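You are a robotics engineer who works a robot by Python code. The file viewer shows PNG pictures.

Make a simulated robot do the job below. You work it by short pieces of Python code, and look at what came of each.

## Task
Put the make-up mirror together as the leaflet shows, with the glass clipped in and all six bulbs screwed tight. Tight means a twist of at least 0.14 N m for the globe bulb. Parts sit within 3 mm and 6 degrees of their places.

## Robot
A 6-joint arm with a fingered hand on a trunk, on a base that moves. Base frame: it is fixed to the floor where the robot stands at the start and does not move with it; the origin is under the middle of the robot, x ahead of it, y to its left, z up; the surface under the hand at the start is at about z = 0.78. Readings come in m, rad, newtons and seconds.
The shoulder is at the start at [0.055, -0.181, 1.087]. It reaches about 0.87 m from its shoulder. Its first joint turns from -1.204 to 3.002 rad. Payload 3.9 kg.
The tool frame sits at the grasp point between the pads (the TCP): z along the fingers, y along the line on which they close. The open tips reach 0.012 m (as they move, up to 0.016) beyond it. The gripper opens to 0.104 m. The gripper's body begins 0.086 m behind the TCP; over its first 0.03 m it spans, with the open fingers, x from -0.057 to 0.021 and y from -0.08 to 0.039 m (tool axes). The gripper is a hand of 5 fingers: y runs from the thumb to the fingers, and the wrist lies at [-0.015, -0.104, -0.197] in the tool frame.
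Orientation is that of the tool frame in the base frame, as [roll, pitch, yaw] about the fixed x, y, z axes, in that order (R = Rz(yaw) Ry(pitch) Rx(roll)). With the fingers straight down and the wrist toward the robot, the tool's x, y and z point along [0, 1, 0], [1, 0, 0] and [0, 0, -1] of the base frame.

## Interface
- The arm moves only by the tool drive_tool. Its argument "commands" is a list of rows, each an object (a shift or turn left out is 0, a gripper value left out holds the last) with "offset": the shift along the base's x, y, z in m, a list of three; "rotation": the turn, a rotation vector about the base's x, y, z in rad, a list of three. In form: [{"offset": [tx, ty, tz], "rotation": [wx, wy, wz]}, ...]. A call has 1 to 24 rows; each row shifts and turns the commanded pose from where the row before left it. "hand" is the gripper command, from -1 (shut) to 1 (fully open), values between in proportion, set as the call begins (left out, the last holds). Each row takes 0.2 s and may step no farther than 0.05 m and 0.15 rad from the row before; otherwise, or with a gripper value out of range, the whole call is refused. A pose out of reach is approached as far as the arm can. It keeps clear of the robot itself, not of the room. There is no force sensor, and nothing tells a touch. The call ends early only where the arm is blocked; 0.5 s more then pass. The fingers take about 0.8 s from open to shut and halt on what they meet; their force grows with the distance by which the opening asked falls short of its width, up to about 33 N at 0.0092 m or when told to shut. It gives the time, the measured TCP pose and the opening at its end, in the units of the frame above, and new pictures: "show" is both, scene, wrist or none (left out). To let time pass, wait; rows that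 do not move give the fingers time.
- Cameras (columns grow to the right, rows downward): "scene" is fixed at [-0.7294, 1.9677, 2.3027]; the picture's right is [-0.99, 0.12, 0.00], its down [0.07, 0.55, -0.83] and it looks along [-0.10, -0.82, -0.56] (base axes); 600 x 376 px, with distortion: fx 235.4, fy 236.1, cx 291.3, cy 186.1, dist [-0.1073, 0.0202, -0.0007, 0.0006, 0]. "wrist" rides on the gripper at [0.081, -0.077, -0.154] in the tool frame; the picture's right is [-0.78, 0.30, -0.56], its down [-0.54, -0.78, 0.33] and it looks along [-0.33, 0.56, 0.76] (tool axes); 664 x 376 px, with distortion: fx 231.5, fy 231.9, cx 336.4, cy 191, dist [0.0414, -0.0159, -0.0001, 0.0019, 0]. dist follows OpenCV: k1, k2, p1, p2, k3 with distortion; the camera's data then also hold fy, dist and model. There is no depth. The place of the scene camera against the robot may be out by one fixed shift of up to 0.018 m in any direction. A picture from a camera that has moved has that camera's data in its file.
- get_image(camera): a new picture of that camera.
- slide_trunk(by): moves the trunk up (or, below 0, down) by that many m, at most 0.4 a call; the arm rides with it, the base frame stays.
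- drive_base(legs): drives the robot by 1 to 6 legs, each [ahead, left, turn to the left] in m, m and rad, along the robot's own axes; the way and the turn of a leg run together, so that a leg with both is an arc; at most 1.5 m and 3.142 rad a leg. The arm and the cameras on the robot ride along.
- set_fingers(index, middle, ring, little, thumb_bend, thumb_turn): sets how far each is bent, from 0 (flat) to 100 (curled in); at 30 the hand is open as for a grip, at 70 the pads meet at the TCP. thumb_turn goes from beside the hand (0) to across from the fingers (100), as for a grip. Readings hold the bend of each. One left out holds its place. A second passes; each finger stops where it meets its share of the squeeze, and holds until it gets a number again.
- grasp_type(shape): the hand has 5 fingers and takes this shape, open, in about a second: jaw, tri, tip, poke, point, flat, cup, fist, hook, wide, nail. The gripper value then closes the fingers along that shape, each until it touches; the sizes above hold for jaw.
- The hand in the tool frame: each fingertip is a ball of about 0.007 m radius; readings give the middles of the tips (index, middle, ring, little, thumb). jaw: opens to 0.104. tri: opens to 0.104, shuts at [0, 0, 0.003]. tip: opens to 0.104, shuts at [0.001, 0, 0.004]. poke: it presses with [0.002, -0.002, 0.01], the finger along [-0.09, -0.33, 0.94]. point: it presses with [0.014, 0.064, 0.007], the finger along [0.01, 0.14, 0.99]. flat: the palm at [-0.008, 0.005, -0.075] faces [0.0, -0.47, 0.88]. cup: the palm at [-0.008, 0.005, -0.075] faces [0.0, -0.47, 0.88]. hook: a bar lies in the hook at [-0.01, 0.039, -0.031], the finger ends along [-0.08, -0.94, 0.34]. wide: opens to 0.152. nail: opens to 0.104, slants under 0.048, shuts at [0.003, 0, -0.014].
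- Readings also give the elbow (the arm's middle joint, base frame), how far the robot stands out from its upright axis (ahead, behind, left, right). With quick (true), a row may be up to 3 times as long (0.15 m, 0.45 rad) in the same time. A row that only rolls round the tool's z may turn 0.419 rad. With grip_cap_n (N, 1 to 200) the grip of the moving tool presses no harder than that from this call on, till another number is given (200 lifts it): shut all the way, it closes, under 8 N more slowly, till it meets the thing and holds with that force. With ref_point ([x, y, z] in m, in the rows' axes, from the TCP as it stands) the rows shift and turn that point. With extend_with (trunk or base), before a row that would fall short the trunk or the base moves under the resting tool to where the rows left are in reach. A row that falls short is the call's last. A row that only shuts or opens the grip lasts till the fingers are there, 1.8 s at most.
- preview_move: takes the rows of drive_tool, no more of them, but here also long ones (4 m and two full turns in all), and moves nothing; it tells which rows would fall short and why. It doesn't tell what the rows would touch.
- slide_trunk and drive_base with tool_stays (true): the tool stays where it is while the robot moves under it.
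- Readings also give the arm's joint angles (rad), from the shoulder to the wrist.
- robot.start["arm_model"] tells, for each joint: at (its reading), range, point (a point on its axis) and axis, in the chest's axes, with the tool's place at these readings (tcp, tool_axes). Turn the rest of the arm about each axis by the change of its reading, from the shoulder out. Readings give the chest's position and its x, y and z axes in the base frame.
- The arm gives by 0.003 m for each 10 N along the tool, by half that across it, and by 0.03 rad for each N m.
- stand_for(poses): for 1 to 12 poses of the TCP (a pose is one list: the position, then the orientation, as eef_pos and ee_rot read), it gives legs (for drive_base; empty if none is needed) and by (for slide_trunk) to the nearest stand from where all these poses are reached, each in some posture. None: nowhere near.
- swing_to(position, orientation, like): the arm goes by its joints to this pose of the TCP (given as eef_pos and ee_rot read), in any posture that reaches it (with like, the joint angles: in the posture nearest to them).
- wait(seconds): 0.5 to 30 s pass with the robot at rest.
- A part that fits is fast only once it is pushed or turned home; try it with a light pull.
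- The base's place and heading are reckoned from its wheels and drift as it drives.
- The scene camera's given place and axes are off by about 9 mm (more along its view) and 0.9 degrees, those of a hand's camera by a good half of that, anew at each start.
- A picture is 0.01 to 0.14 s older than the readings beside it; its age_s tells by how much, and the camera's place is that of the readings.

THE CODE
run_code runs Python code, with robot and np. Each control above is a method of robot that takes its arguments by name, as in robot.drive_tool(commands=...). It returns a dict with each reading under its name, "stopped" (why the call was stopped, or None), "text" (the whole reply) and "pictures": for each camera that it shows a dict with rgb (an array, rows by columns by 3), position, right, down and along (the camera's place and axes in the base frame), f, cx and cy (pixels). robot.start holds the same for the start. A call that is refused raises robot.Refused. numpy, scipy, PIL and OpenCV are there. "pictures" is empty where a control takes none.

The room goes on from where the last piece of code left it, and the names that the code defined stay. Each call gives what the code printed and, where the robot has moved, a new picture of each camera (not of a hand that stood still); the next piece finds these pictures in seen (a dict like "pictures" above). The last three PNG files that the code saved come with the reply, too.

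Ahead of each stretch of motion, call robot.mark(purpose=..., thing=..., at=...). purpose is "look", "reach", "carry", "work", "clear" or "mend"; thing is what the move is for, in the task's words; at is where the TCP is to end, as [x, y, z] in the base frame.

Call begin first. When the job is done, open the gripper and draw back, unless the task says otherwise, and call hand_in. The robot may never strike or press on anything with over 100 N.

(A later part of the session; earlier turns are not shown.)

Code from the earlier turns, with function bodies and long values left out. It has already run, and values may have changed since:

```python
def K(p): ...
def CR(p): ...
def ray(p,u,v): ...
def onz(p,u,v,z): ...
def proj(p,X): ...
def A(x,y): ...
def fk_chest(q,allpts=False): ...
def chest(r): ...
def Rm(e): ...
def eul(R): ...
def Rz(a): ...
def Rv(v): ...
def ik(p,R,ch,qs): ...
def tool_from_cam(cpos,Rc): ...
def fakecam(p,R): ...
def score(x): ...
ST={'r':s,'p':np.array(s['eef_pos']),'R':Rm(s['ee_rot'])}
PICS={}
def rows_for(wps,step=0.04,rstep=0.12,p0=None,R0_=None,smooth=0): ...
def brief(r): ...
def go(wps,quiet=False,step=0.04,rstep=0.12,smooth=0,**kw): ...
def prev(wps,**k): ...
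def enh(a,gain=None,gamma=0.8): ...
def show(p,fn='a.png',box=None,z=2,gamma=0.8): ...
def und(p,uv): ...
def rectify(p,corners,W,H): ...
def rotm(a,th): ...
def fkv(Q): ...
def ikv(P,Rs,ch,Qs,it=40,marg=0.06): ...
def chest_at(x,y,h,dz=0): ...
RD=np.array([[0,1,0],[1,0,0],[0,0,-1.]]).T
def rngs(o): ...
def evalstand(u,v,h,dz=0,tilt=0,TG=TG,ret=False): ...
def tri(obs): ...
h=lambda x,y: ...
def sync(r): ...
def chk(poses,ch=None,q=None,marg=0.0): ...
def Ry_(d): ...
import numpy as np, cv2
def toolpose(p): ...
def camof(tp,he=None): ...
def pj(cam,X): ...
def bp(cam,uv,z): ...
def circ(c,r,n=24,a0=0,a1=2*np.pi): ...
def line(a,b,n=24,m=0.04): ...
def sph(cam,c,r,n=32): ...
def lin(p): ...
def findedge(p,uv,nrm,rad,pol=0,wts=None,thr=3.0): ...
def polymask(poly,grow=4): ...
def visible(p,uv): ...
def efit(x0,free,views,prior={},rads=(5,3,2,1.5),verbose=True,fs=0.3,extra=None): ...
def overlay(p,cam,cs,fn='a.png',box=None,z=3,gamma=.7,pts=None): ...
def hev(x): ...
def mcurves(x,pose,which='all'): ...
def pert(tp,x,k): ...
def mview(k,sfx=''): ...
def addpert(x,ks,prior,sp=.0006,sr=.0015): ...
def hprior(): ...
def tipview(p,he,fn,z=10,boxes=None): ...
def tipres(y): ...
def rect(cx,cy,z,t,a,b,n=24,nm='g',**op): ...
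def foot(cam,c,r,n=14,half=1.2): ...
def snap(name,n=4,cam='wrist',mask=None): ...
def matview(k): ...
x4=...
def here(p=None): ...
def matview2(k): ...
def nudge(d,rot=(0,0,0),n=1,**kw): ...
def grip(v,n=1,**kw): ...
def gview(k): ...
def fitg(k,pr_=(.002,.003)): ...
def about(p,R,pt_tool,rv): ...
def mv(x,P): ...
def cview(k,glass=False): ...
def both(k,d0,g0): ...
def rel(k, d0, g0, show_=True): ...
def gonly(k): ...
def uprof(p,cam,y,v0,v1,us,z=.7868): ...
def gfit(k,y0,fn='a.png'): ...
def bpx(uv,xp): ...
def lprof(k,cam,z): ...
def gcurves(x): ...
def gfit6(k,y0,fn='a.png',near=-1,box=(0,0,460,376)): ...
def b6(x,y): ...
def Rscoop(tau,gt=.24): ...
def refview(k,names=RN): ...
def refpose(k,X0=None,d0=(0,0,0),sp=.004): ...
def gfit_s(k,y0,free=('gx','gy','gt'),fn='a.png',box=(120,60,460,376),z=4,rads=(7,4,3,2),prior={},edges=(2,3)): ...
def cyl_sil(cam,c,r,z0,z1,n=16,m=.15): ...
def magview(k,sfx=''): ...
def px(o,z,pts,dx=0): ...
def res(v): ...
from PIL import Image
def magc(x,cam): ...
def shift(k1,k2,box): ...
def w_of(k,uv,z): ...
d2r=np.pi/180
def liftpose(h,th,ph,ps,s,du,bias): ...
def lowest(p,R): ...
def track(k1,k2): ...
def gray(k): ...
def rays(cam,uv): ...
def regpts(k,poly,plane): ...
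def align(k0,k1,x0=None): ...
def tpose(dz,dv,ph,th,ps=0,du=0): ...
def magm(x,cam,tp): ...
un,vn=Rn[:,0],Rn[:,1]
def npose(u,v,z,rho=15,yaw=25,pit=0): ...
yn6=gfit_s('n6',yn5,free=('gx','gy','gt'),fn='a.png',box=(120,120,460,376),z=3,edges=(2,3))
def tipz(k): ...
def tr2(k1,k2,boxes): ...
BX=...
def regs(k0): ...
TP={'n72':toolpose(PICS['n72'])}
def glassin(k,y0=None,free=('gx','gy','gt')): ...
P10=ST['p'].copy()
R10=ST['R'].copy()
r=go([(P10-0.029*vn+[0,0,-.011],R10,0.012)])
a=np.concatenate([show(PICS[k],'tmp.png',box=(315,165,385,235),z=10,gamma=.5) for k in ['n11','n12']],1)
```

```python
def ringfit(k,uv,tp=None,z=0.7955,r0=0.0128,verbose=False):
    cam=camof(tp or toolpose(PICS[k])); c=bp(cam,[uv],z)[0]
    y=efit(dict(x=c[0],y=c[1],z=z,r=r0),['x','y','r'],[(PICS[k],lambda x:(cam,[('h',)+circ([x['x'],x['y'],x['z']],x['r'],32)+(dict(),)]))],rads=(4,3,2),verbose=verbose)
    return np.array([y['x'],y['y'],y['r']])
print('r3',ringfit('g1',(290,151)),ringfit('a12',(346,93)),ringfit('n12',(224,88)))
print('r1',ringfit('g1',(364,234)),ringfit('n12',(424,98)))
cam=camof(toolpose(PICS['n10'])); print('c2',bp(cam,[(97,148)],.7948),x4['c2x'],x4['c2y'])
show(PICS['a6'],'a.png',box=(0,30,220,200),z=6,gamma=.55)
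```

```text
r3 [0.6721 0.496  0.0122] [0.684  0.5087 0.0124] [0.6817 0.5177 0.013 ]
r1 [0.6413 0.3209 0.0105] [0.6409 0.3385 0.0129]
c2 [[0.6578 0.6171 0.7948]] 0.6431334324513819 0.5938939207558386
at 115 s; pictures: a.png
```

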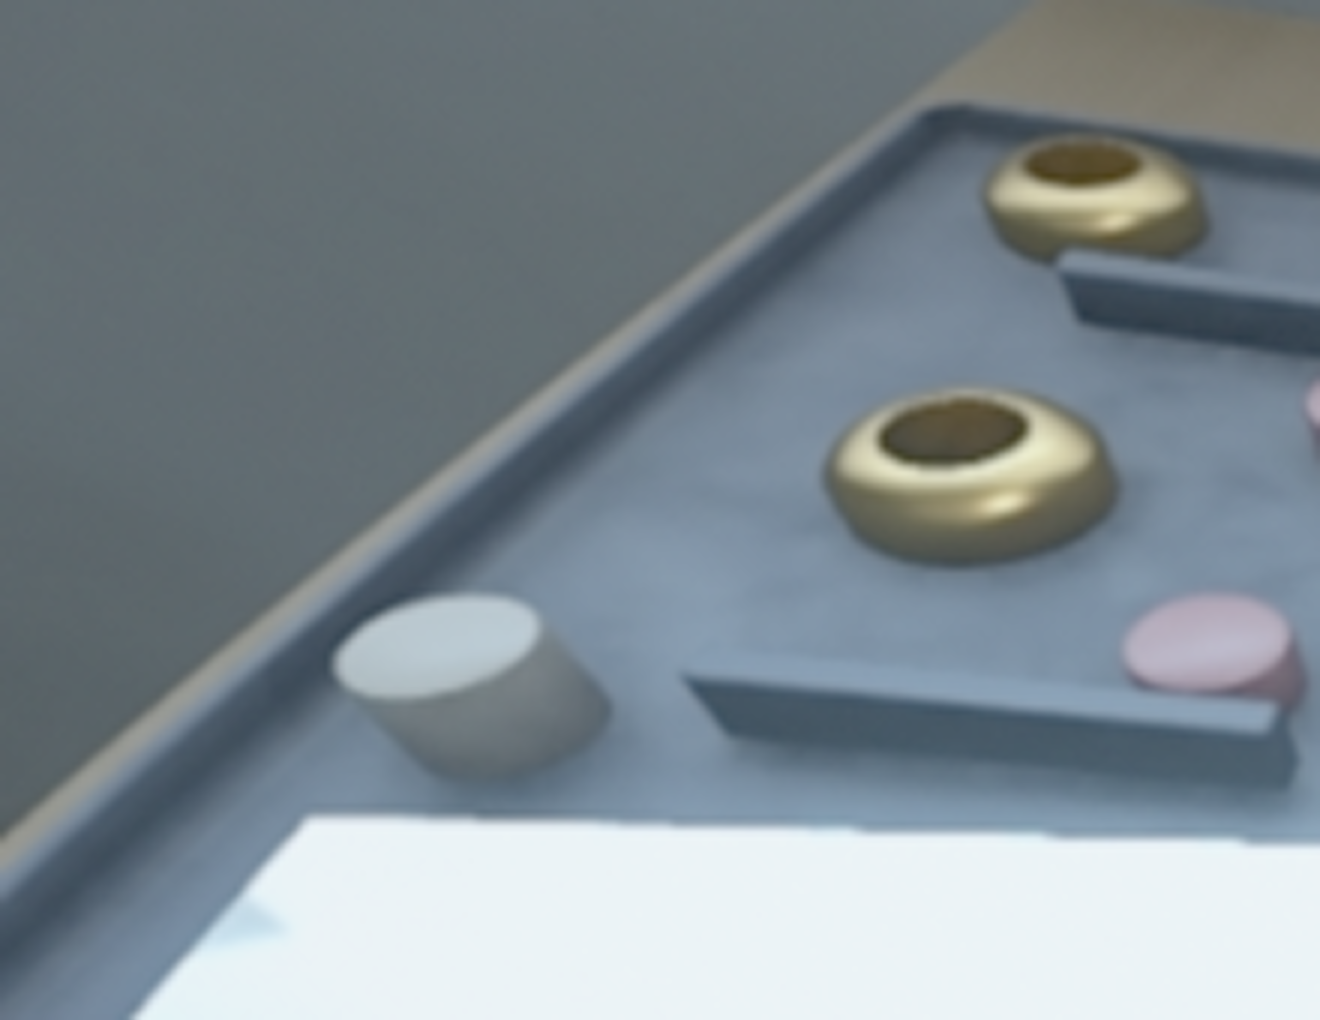

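```python
y12=gfit_s('n12',dict(yn6,gx=.5445,gy=.599,gt=.175),free=('gx','gy','gt'),fn='b.png',box=(0,120,460,376),z=2,edges=(2,3),rads=(9,5,3,2))
G=np.array([y12['gx']-.002,y12['gy'],0]); RG_=Rz(y12['gt']); ug,vg=RG_[:,0],RG_[:,1]
Rw=Rv(-2.5*d2r*ug)@Rz(y12['gt'])@RD
Pw=G-0.090*vg+[0,0,0.783]
robot.mark(purpose='reach',thing='glass (right end, wide grip)',at=Pw.round(4).tolist())
p0=ST['p'].copy()
W1=[(p0+[0,0,.025],ST['R']),(Pw+[0,0,.04],Rz(-.45)@Rw,0.04,0.149)]
W2=[(Pw+[0,0,.035],Rw,0.04,0.149),(Pw+[0,0,.012],Rw)]
r=go(W1); r=robot.grasp_type(shape='wide'); ST['r']=r
r=go(W2,hand=2*0.135/0.152-1); print(r['fingertips'])
p=snap('w1',n=3)
yw=gfit_s('w1',dict(y12,gx=G[0]),free=('gx','gy','gt'),fn='a.png',box=(0,60,460,376),z=3,edges=(1,2,3),rads=(7,4,3,2))
```

```text
n 85 med|r| 0.494 rms 0.832
  gx=545.09(0.10) gy=600.50(0.15) gt=162.69(2.53)
[[ 0.0133 -0.1491  0.0034]
 [-0.0053 -0.1374  0.0399]
 [-0.0091 -0.1043  0.0154]]
t 116.4 pos [0.5526, 0.5119, 0.8251] rot [3.141, 0.044, 1.283] gap 0.0409 q [0.295, -0.087, 0.0, 1.791, -0.361, -1.436, 0.323] stopped None
  err mm [-5.0694  0.2108  2.1   ] rad [-0.0005 -0.0005 -0.0005]
t 118.9 pos [0.553, 0.5126, 0.7964] rot [-3.14, 0.049, 1.735] gap 0.1354 q [0.244, 0.059, 0.0, 1.812, 0.042, -1.358, -0.052] stopped None
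  err mm [-4.6694  0.9108  1.4   ] rad [-0.0056  0.0007  0.0014]
[[0.0059, 0.0739, -0.0066], [-0.0108, 0.0751, -0.0066], [-0.0268, 0.0754, -0.0094], [-0.0435, 0.0712, -0.0307], [-0.0003, -0.0752, -0.0072]]
w1 4 tcp [0.5536 0.5143 0.7953] err mm [-4.113   2.6107  0.2643] rot err [-0.0009  0.0017  0.0013]
n 143 med|r| 0.221 rms 0.516
  gx=542.15(0.05) gy=600.30(0.11) gt=172.71(1.06)
[[ 0.0704 -0.0811  0.0145]
 [ 0.0715 -0.0978  0.0152]
 [-0.0787 -0.086   0.0156]]
at 119 s; pictures: scene, wrist, b.png, a.png
```

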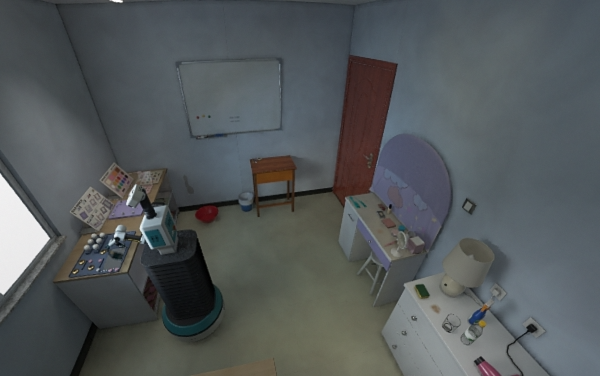

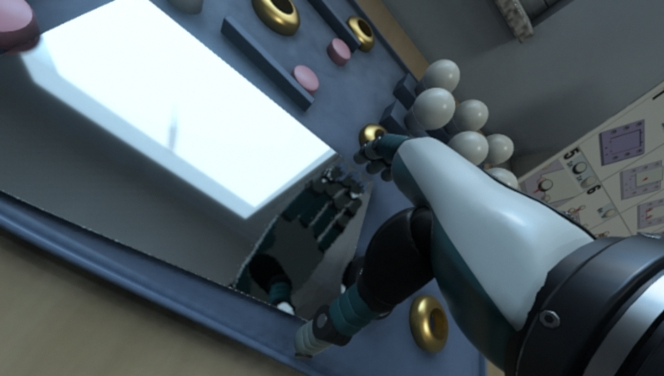

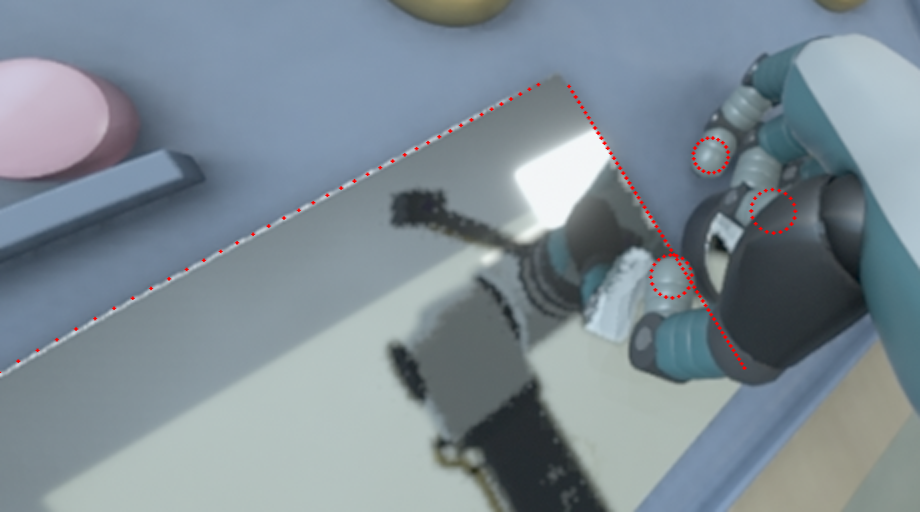

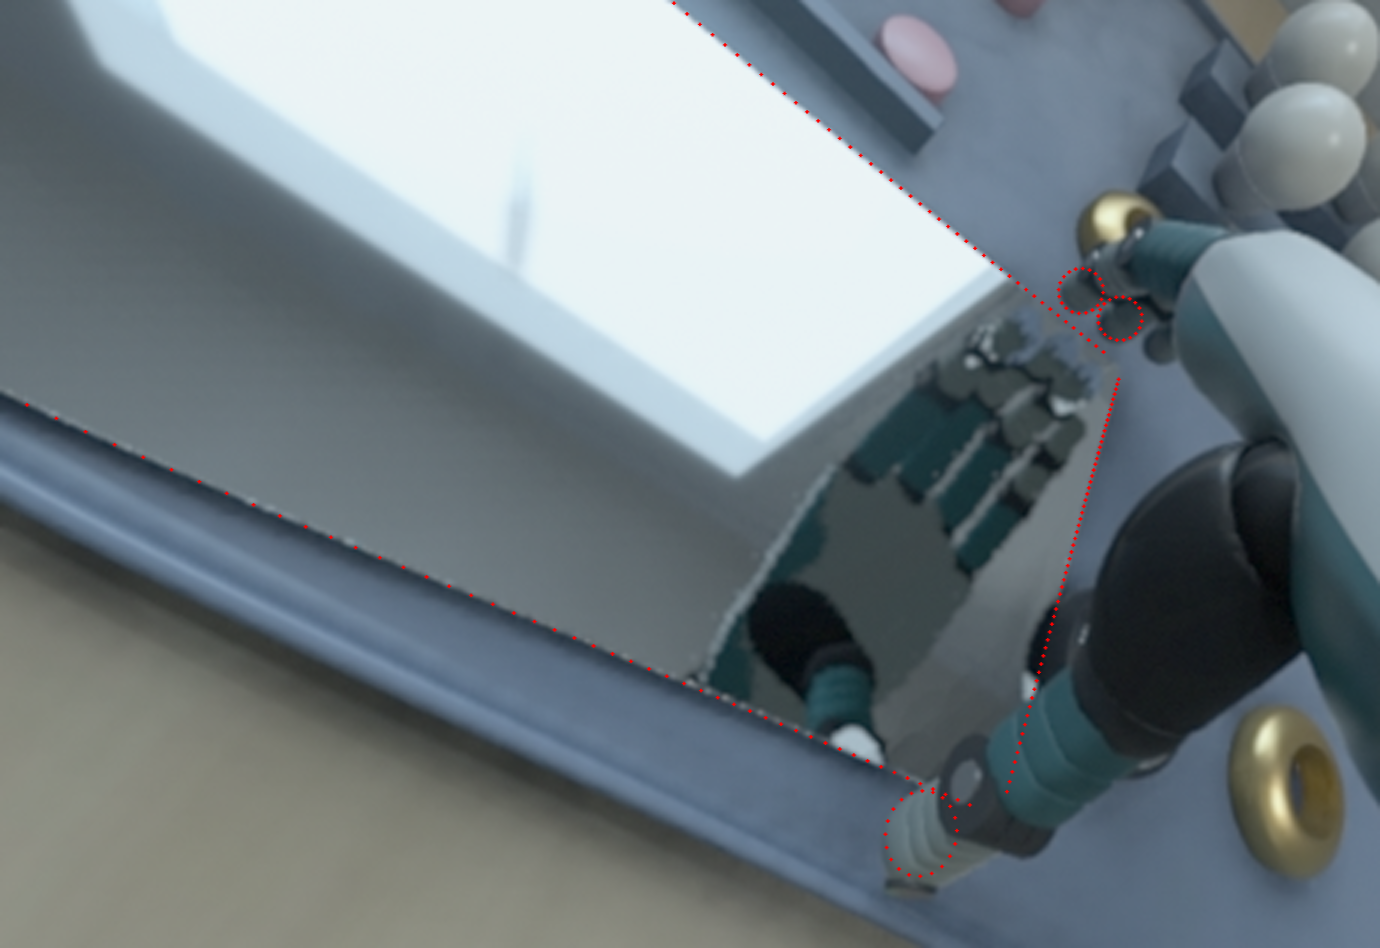

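```python
def wfit(k,y0,free=('gx','gy','gt','gz'),fn='a.png',rads=(5,3,2)):
    p=PICS[k]; tp=toolpose(p); cam=camof(tp)
    def cs(x):
        g=gcurves(x)[0]; o=[]
        for i,sl,op in ((0,slice(0,60),{}),(1,slice(0,48),dict(pol=0)),(2,slice(28,60),{}),(3,slice(9,60),{})): o.append((g[i][0],g[i][1][sl],g[i][2][sl],op))
        return o
    y=efit(dict(y0),list(free),[(p,lambda x:(cam,cs(x)))],rads=rads)
    _,o,R=gcurves(y); tips=tp[0]+np.array(p['r']['fingertips'])@tp[1].T; print((((tips-o)@R)[[0,1,2,4]]*1000).round(1).tolist())
    if fn: overlay(p,cam,cs(y)+[('t',)+sph(cam,a,.007,20) for a in tips[[0,1,4]]],fn,box=(0,60,460,376),z=3,gamma=.6)
    return y
yw=wfit('w1',yw,fn=None)
RG_=Rz(yw['gt']); ug,vg=RG_[:,0],RG_[:,1]
r=go([(ST['p']+0.0034*ug-0.004*vg+[0,0,-.004],ST['R']),(ST['p']+0.0034*ug-0.004*vg+[0,0,-.0085],ST['R'])])
p=snap('w2',n=3); yw2=wfit('w2',yw)
a=np.concatenate([show(p,'tmp.png',box=b,z=9,gamma=.5) for b in [(325,125,405,205),(265,285,345,365)]],1); Image.fromarray(a).save('b.png')
```

```text
n 145 med|r| 0.077 rms 0.318
  gx=542.33(0.05) gy=599.90(0.07) gt=172.81(1.10) gz=786.44(0.07)
[[70.3, -80.7, 15.0], [71.4, -97.4, 15.8], [71.5, -113.3, 19.3], [-78.8, -85.6, 16.2]]
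t 119.6 pos [0.5585, 0.5079, 0.7883] rot [-3.14, 0.049, 1.735] gap 0.1354 q [0.248, 0.075, 0.0, 1.778, 0.056, -1.326, -0.051] stopped None
  err mm [-3.2066 -0.4335  1.8   ] rad [-0.0056  0.0007  0.0014]
w2 4 tcp [0.5579 0.5096 0.7874] err mm [-3.8509  1.2974  0.8622] rot err [-0.0027  0.0032  0.0003]
n 119 med|r| 0.087 rms 0.544
  gx=542.27(0.05) gy=599.75(0.08) gt=173.56(1.36) gz=786.80(0.08)
[[73.8, -86.0, 6.6], [74.8, -102.7, 7.4], [74.9, -118.6, 10.9], [-75.4, -90.6, 8.0]]
at 120 s; pictures: scene, wrist, a.png, tmp.png, b.png
```

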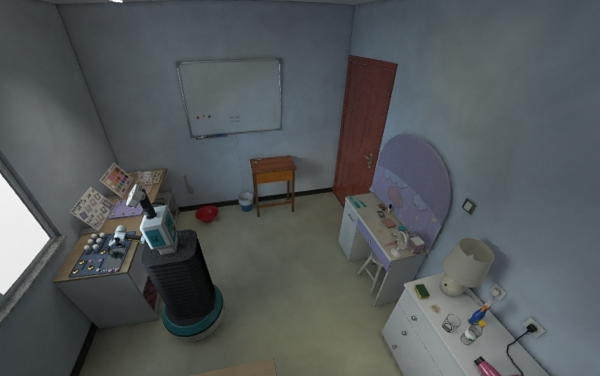

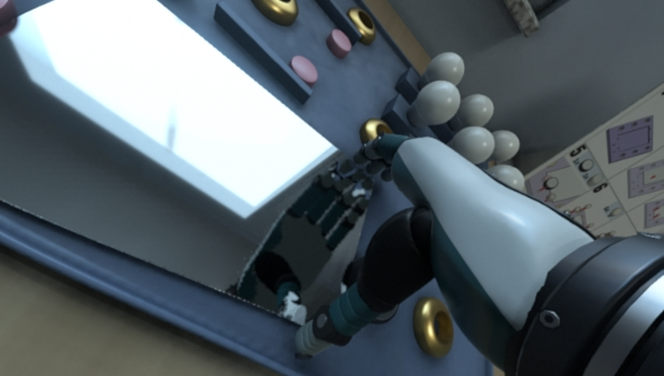

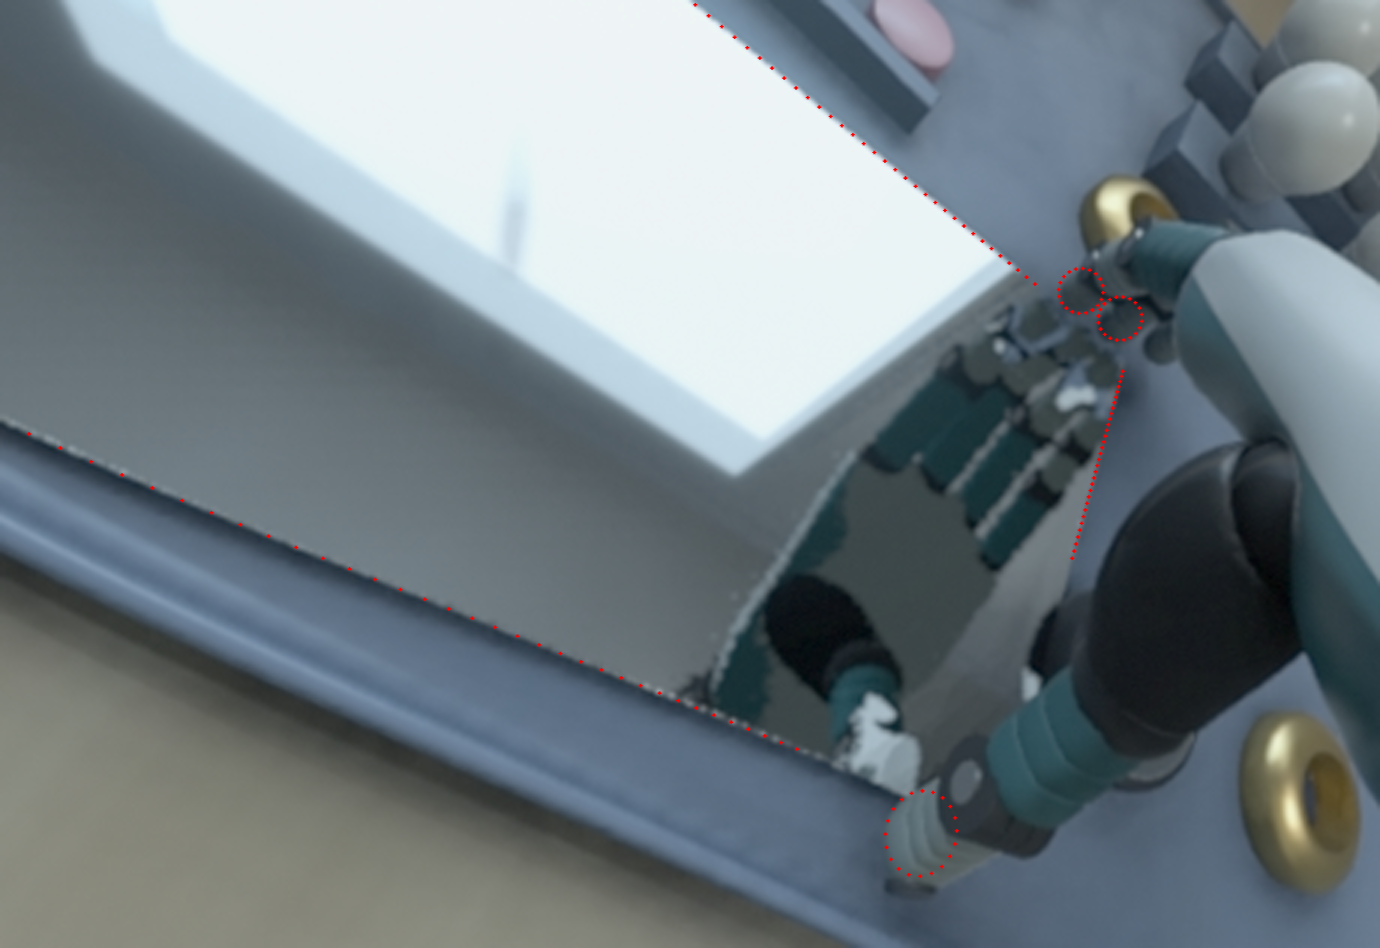

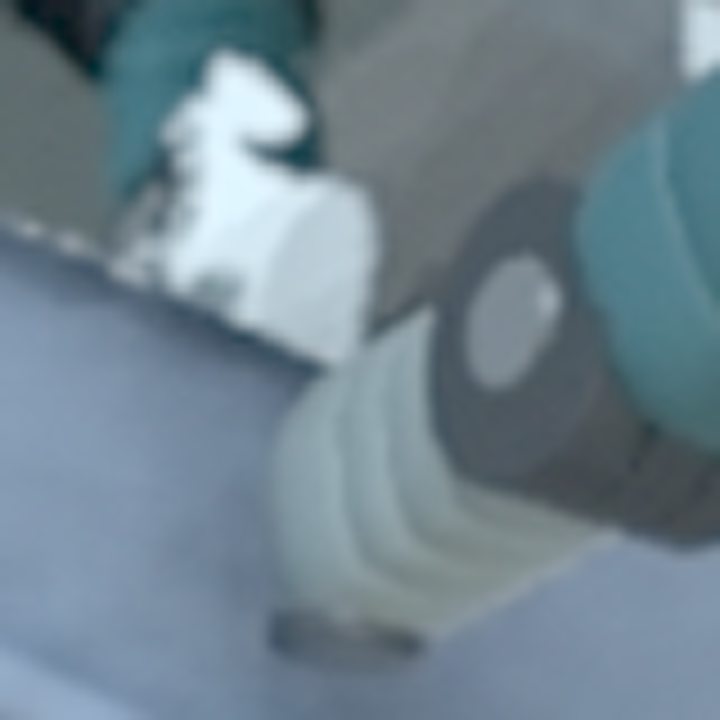

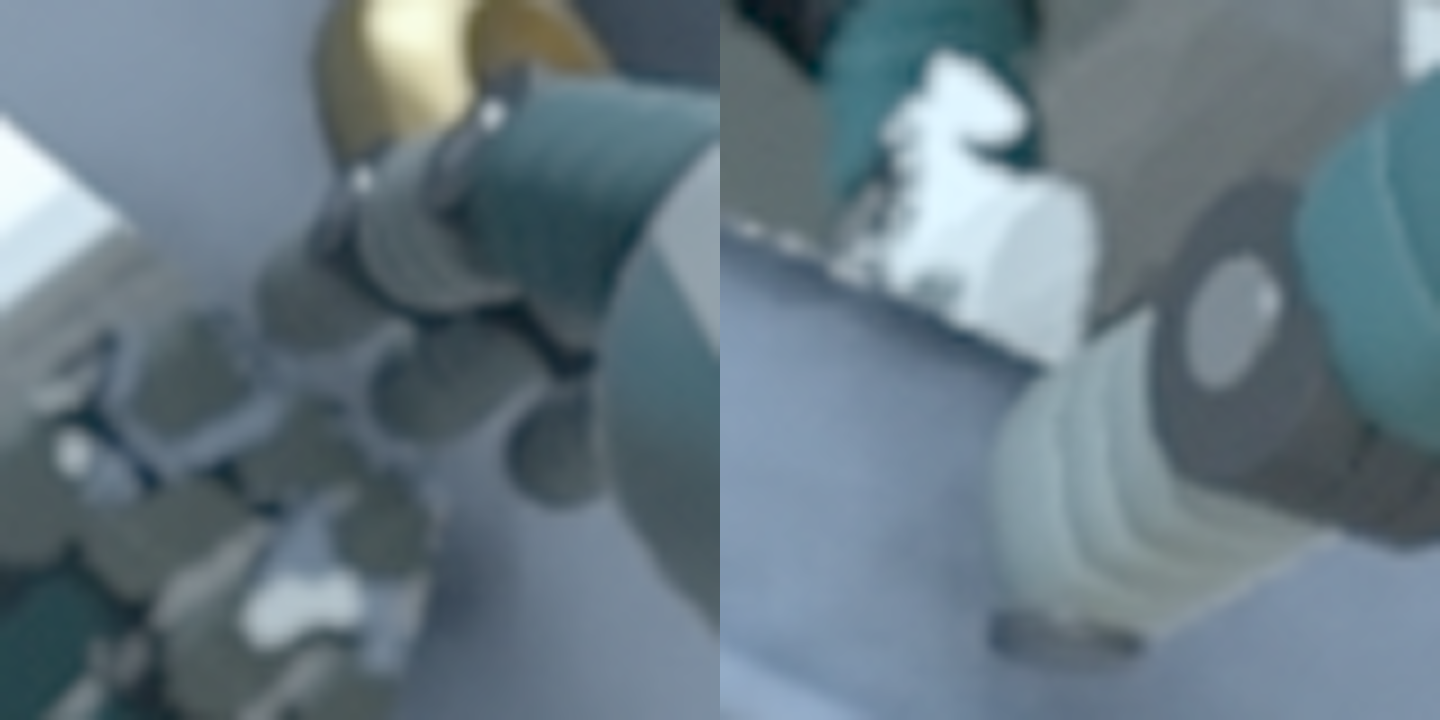

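```python
robot.mark(purpose='work',thing='glass (press the pads down beside its edges)',at=(ST['p']+[0,0,-.007]).round(4).tolist())
Pw2=ST['p'].copy()+0.0004*ug
r=go([(Pw2+[0,0,-.017],ST['R'],0.005)]); print(r['fingertips'])
p=snap('w3',n=3); yw3=wfit('w3',yw2,fn=None)
a=np.concatenate([show(p,'tmp.png',box=b,z=9,gamma=.5) for b in [(325,125,405,205),(265,285,345,365)]],1); Image.fromarray(a).save('b.png')
```

```text
t 120.9 pos [0.5581, 0.5081, 0.782] rot [3.123, 0.056, 1.733] gap 0.1359 q [0.239, 0.072, 0.0, 1.758, 0.051, -1.283, -0.052] stopped None
  err mm [-4.0006 -0.3022 12.5   ] rad [-0.0092 -0.0203  0.0004]
[[0.0057, 0.0746, -0.0078], [-0.0105, 0.0755, -0.0071], [-0.027, 0.0756, -0.0091], [-0.0437, 0.0708, -0.0303], [0.0005, -0.0758, -0.0072]]
w3 4 tcp [0.5609 0.5109 0.7808] err mm [-1.1795  2.509  11.3335] rot err [-0.0029 -0.0171  0.0004]
n 111 med|r| 0.1 rms 0.424
  gx=544.09(0.05) gy=600.22(0.11) gt=173.45(1.33) gz=786.10(0.09)
[[75.7, -85.6, 3.5], [76.4, -101.8, 3.6], [76.3, -118.2, 6.4], [-74.7, -89.2, 0.7]]
at 121 s; pictures: scene, wrist, tmp.png, b.png
```

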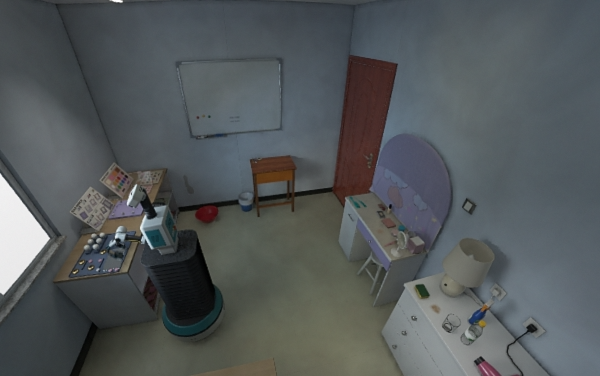

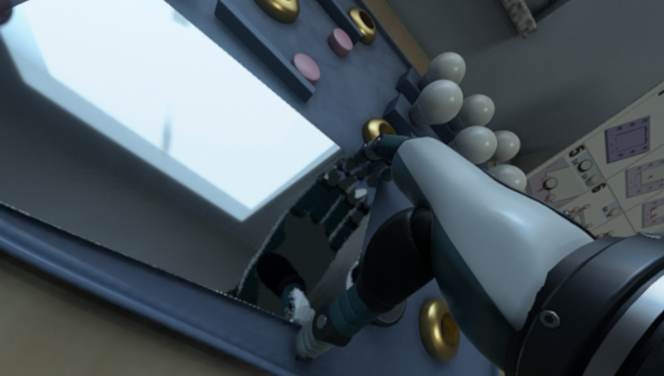

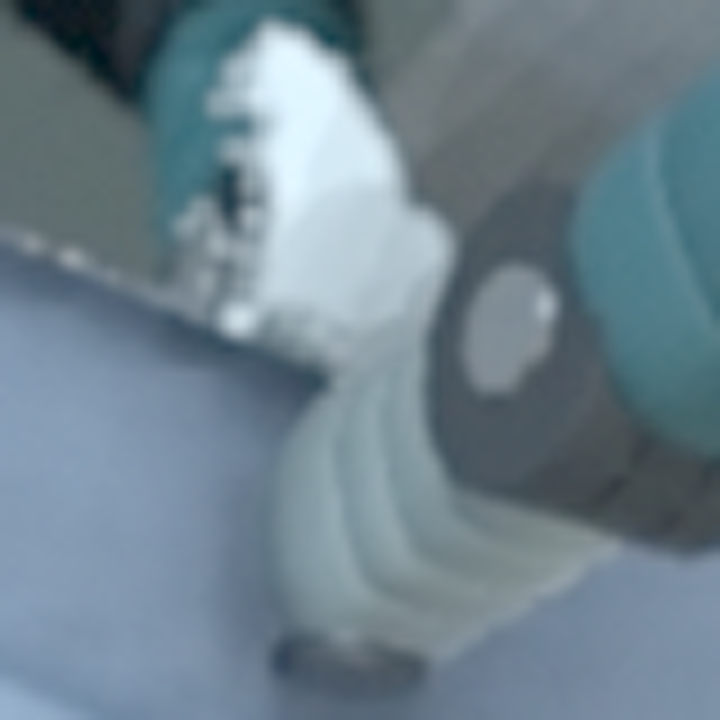

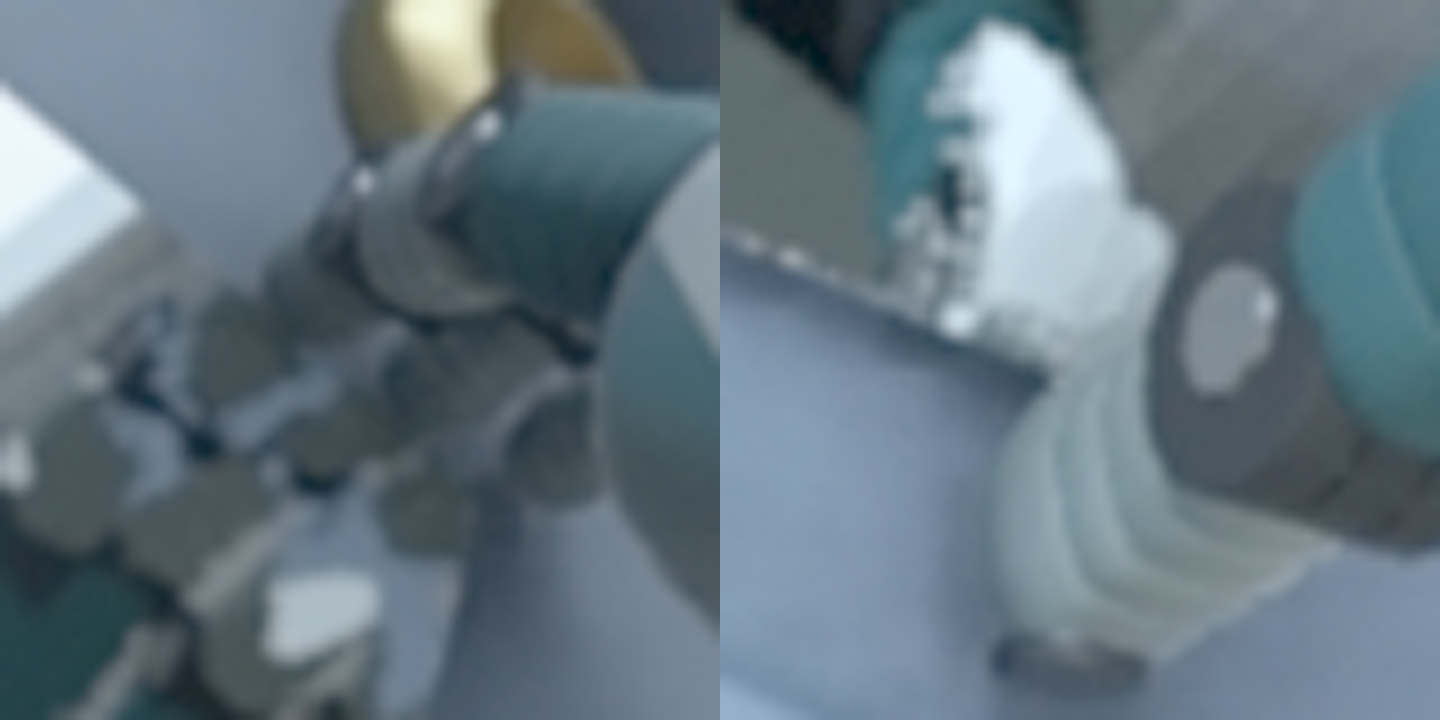

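```python
TW=np.array([0.0,-0.0755,-0.0072])
pw_,Rw_=about(ST['p'],ST['R'],TW,4.5*d2r*vg)
r=go([(pw_+[0,0,.003],Rw_,0.04,0.04)]); print(r['fingertips'])
p=snap('w4',n=3); yw4=wfit('w4',yw3,fn=None)
a=np.concatenate([show(p,'tmp.png',box=b,z=9,gamma=.5) for b in [(325,125,405,205),(265,285,345,365)]],1); Image.fromarray(a).save('b.png')
```

```text
t 121.8 pos [0.5594, 0.509, 0.7827] rot [-3.126, 0.058, 1.735] gap 0.1375 q [0.267, 0.068, 0.0, 1.731, 0.045, -1.316, -0.056] stopped None
  err mm [-1.9154  0.7348 16.1009] rad [-0.0032 -0.0643  0.0013]
[[0.0055, 0.0764, -0.0084], [-0.011, 0.0758, -0.0091], [-0.0287, 0.0699, -0.0067], [-0.0441, 0.0667, -0.0259], [-0.0005, -0.0747, -0.0071]]
w4 4 tcp [0.5587 0.5084 0.7814] err mm [-2.6293  0.134  14.8106] rot err [ 0.0029 -0.0626 -0.0011]
n 108 med|r| 0.109 rms 0.316
  gx=542.26(0.05) gy=598.23(0.10) gt=175.91(1.38) gz=786.46(0.09)
[[77.1, -86.5, 1.8], [76.2, -103.0, 3.4], [70.1, -120.7, 2.0], [-74.1, -90.4, 3.3]]
at 122 s; pictures: scene, wrist, tmp.png, b.png
```

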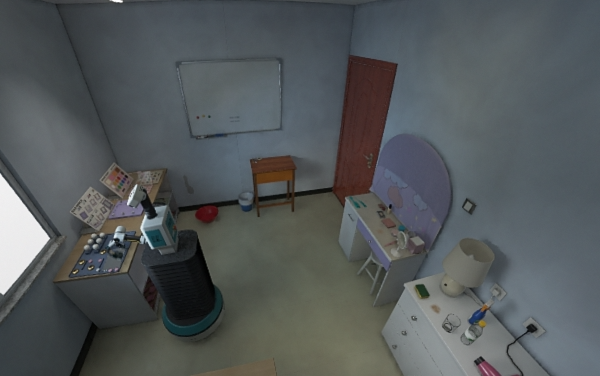

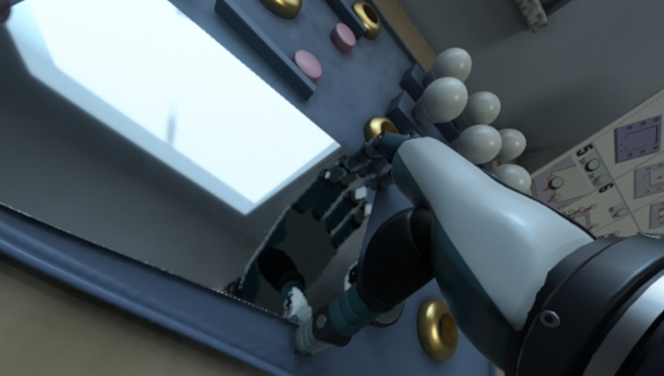

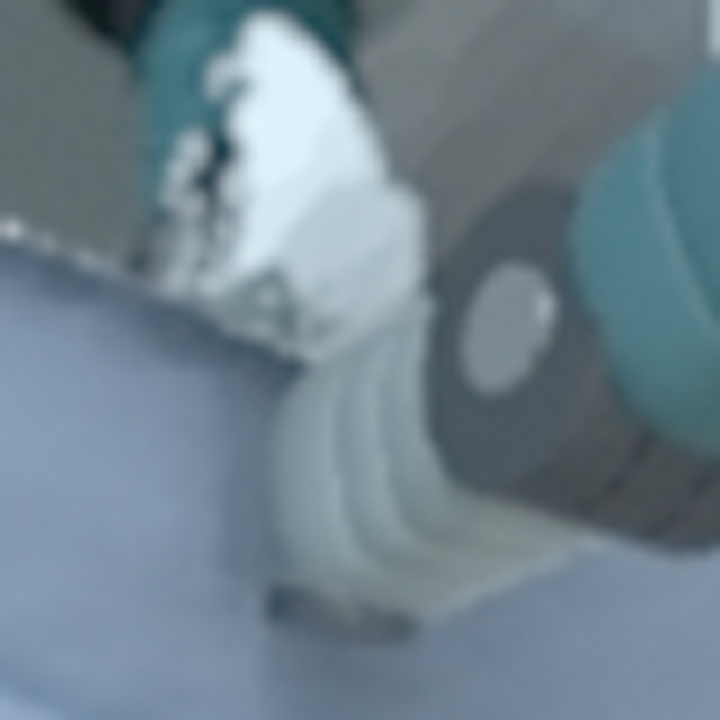

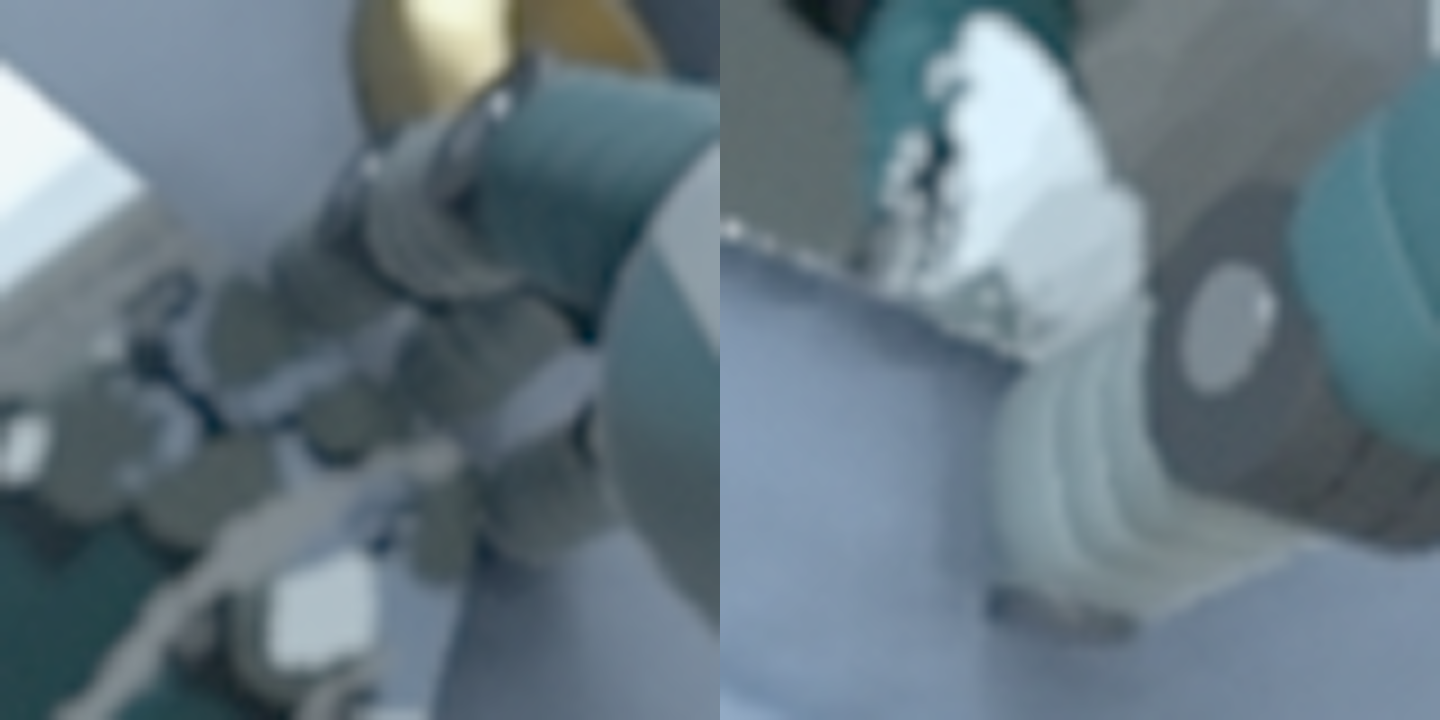

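```python
pw_,Rw_=about(ST['p'],ST['R'],TW,1.5*d2r*vg)
r=go([(pw_+[0,0,-.005],Rw_,0.04,0.04)]); print(r['fingertips'])
p=snap('w5',n=2); yw5=wfit('w5',yw4,fn=None)
r=grip(2*0.131/0.152-1,n=1,grip_cap_n=14)
p=snap('w6',n=2); yw6=wfit('w6',yw5,fn=None)
a=np.concatenate([np.concatenate([show(PICS[k],'tmp.png',box=b,z=7,gamma=.5) for b in [(325,125,405,205),(265,285,345,365)]],1) for k in ('w5','w6')],0); Image.fromarray(a).save('b.png')
```

```text
t 122.4 pos [0.5597, 0.509, 0.7823] rot [-3.128, 0.063, 1.731] gap 0.1371 q [0.271, 0.065, 0.0, 1.719, 0.035, -1.307, -0.056] stopped None
  err mm [-1.2525  0.7982 22.6518] rad [-0.0034 -0.0929 -0.0022]
[[0.0055, 0.0764, -0.0084], [-0.0111, 0.0772, -0.0099], [-0.0281, 0.0711, -0.0069], [-0.0441, 0.0667, -0.0259], [-0.0005, -0.0747, -0.0071]]
w5 3 tcp [0.5604 0.5106 0.7814] err mm [-0.5966  2.3861 21.7145] rot err [-0.0002 -0.0918 -0.0039]
n 109 med|r| 0.086 rms 0.196
  gx=543.81(0.05) gy=600.37(0.12) gt=176.33(1.24) gz=786.65(0.10)
[[77.1, -86.7, 1.7], [77.7, -103.2, 4.2], [71.2, -120.2, 2.3], [-74.0, -90.0, 2.9]]
t 122.9 pos [0.5588, 0.5082, 0.7821] rot [-3.131, 0.064, 1.732] gap 0.1371 q [0.269, 0.065, 0.0, 1.719, 0.033, -1.304, -0.056] stopped None
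  tips [[0.0055, 0.0764, -0.0084], [-0.0099, 0.0773, -0.0095], [-0.0281, 0.0711, -0.0069], [-0.0441, 0.0667, -0.0259], [-0.0005, -0.0747, -0.0071]] [20.0, 20.0, 22.0, 17.0, 0.0, 100.0]
w6 3 tcp [0.5602 0.509  0.7812] err mm [-0.7649  0.792  21.5915] rot err [ 0.0003 -0.0964 -0.0034]
n 106 med|r| 0.094 rms 0.326
  gx=543.45(0.07) gy=598.90(0.16) gt=177.38(1.35) gz=786.92(0.11)
[[77.2, -86.9, 1.7], [77.8, -102.2, 3.7], [71.2, -120.4, 2.2], [-74.0, -90.1, 2.1]]
at 123 s; pictures: scene, wrist, tmp.png, b.png
```

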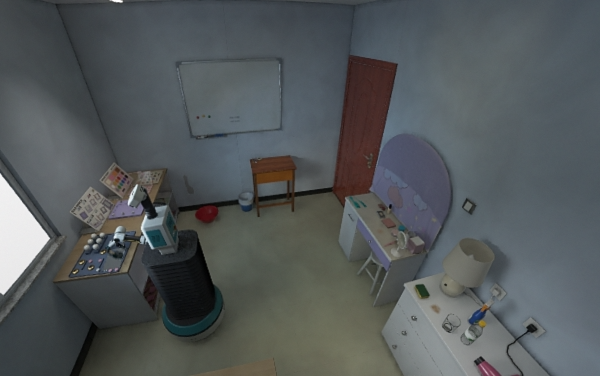

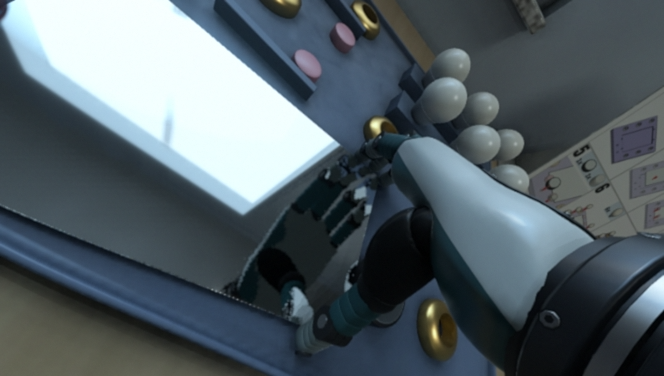

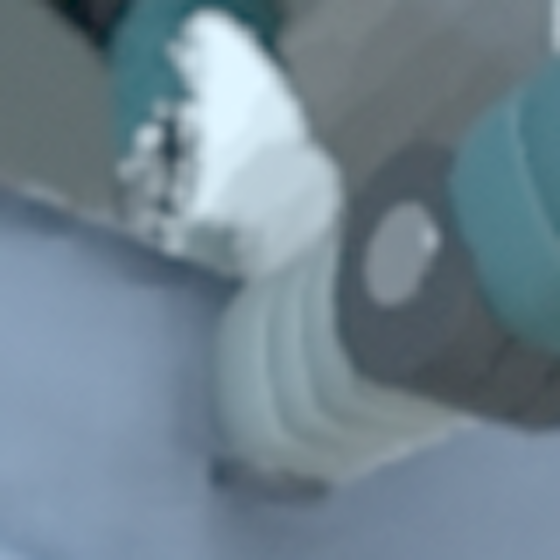

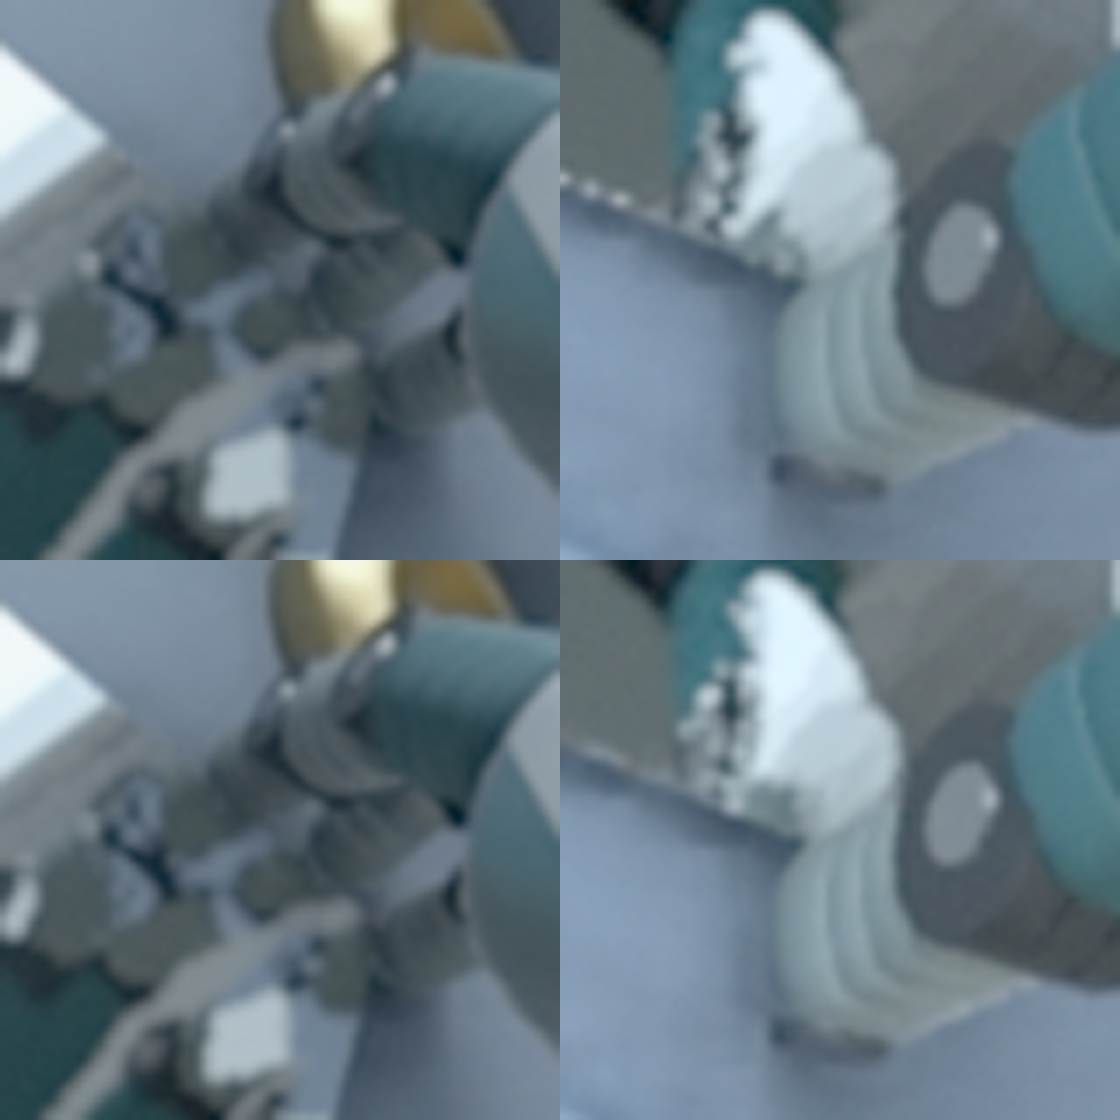

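```python
robot.mark(purpose='carry',thing='glass (raise its right end onto the magnifier)',at=(Pw2+[0,0,.001]).round(4).tolist())
Rl=Rv(0.012*vg)@Rw
r=go([(Pw2+[0,0,-.0063],Rl,0.04,0.14),(Pw2+[0,0,.0003],Rl)]); print(r['fingertips'])
p=snap('w7',n=2); yw7=wfit('w7',yw6,fn='a.png',free=('gx','gy','gt','gz','ga','gb'))
a=np.concatenate([show(p,'tmp.png',box=b,z=9,gamma=.5) for b in [(325,125,405,205),(265,285,345,365)]],1); Image.fromarray(a).save('b.png')
```

```text
t 123.9 pos [0.5576, 0.5092, 0.7888] rot [-3.135, 0.05, 1.739] gap 0.1312 q [0.253, 0.072, 0.0, 1.777, 0.056, -1.339, -0.054] stopped None
  err mm [-4.5006  0.7978  2.    ] rad [-0.0053 -0.0064  0.0052]
[[0.0058, 0.0696, -0.006], [-0.0103, 0.072, -0.005], [-0.0272, 0.0732, -0.0069], [-0.0431, 0.0664, -0.0273], [0.0002, -0.0685, -0.0042]]
w7 3 tcp [0.5577 0.5114 0.7873] err mm [-4.4241  2.9804  0.457 ] rot err [ 0.0006 -0.0028  0.0043]
n 126 med|r| 0.096 rms 0.389
  gx=543.21(0.08) gy=600.22(0.27) gt=177.60(1.54) gz=785.43(0.13) ga=-0.84(2.74) gb=-0.43(2.49)
[[68.3, -84.7, 6.8], [70.5, -100.8, 6.5], [71.5, -117.7, 9.1], [-69.9, -88.9, 6.6]]
at 124 s; pictures: scene, wrist, a.png, tmp.png, b.png
```

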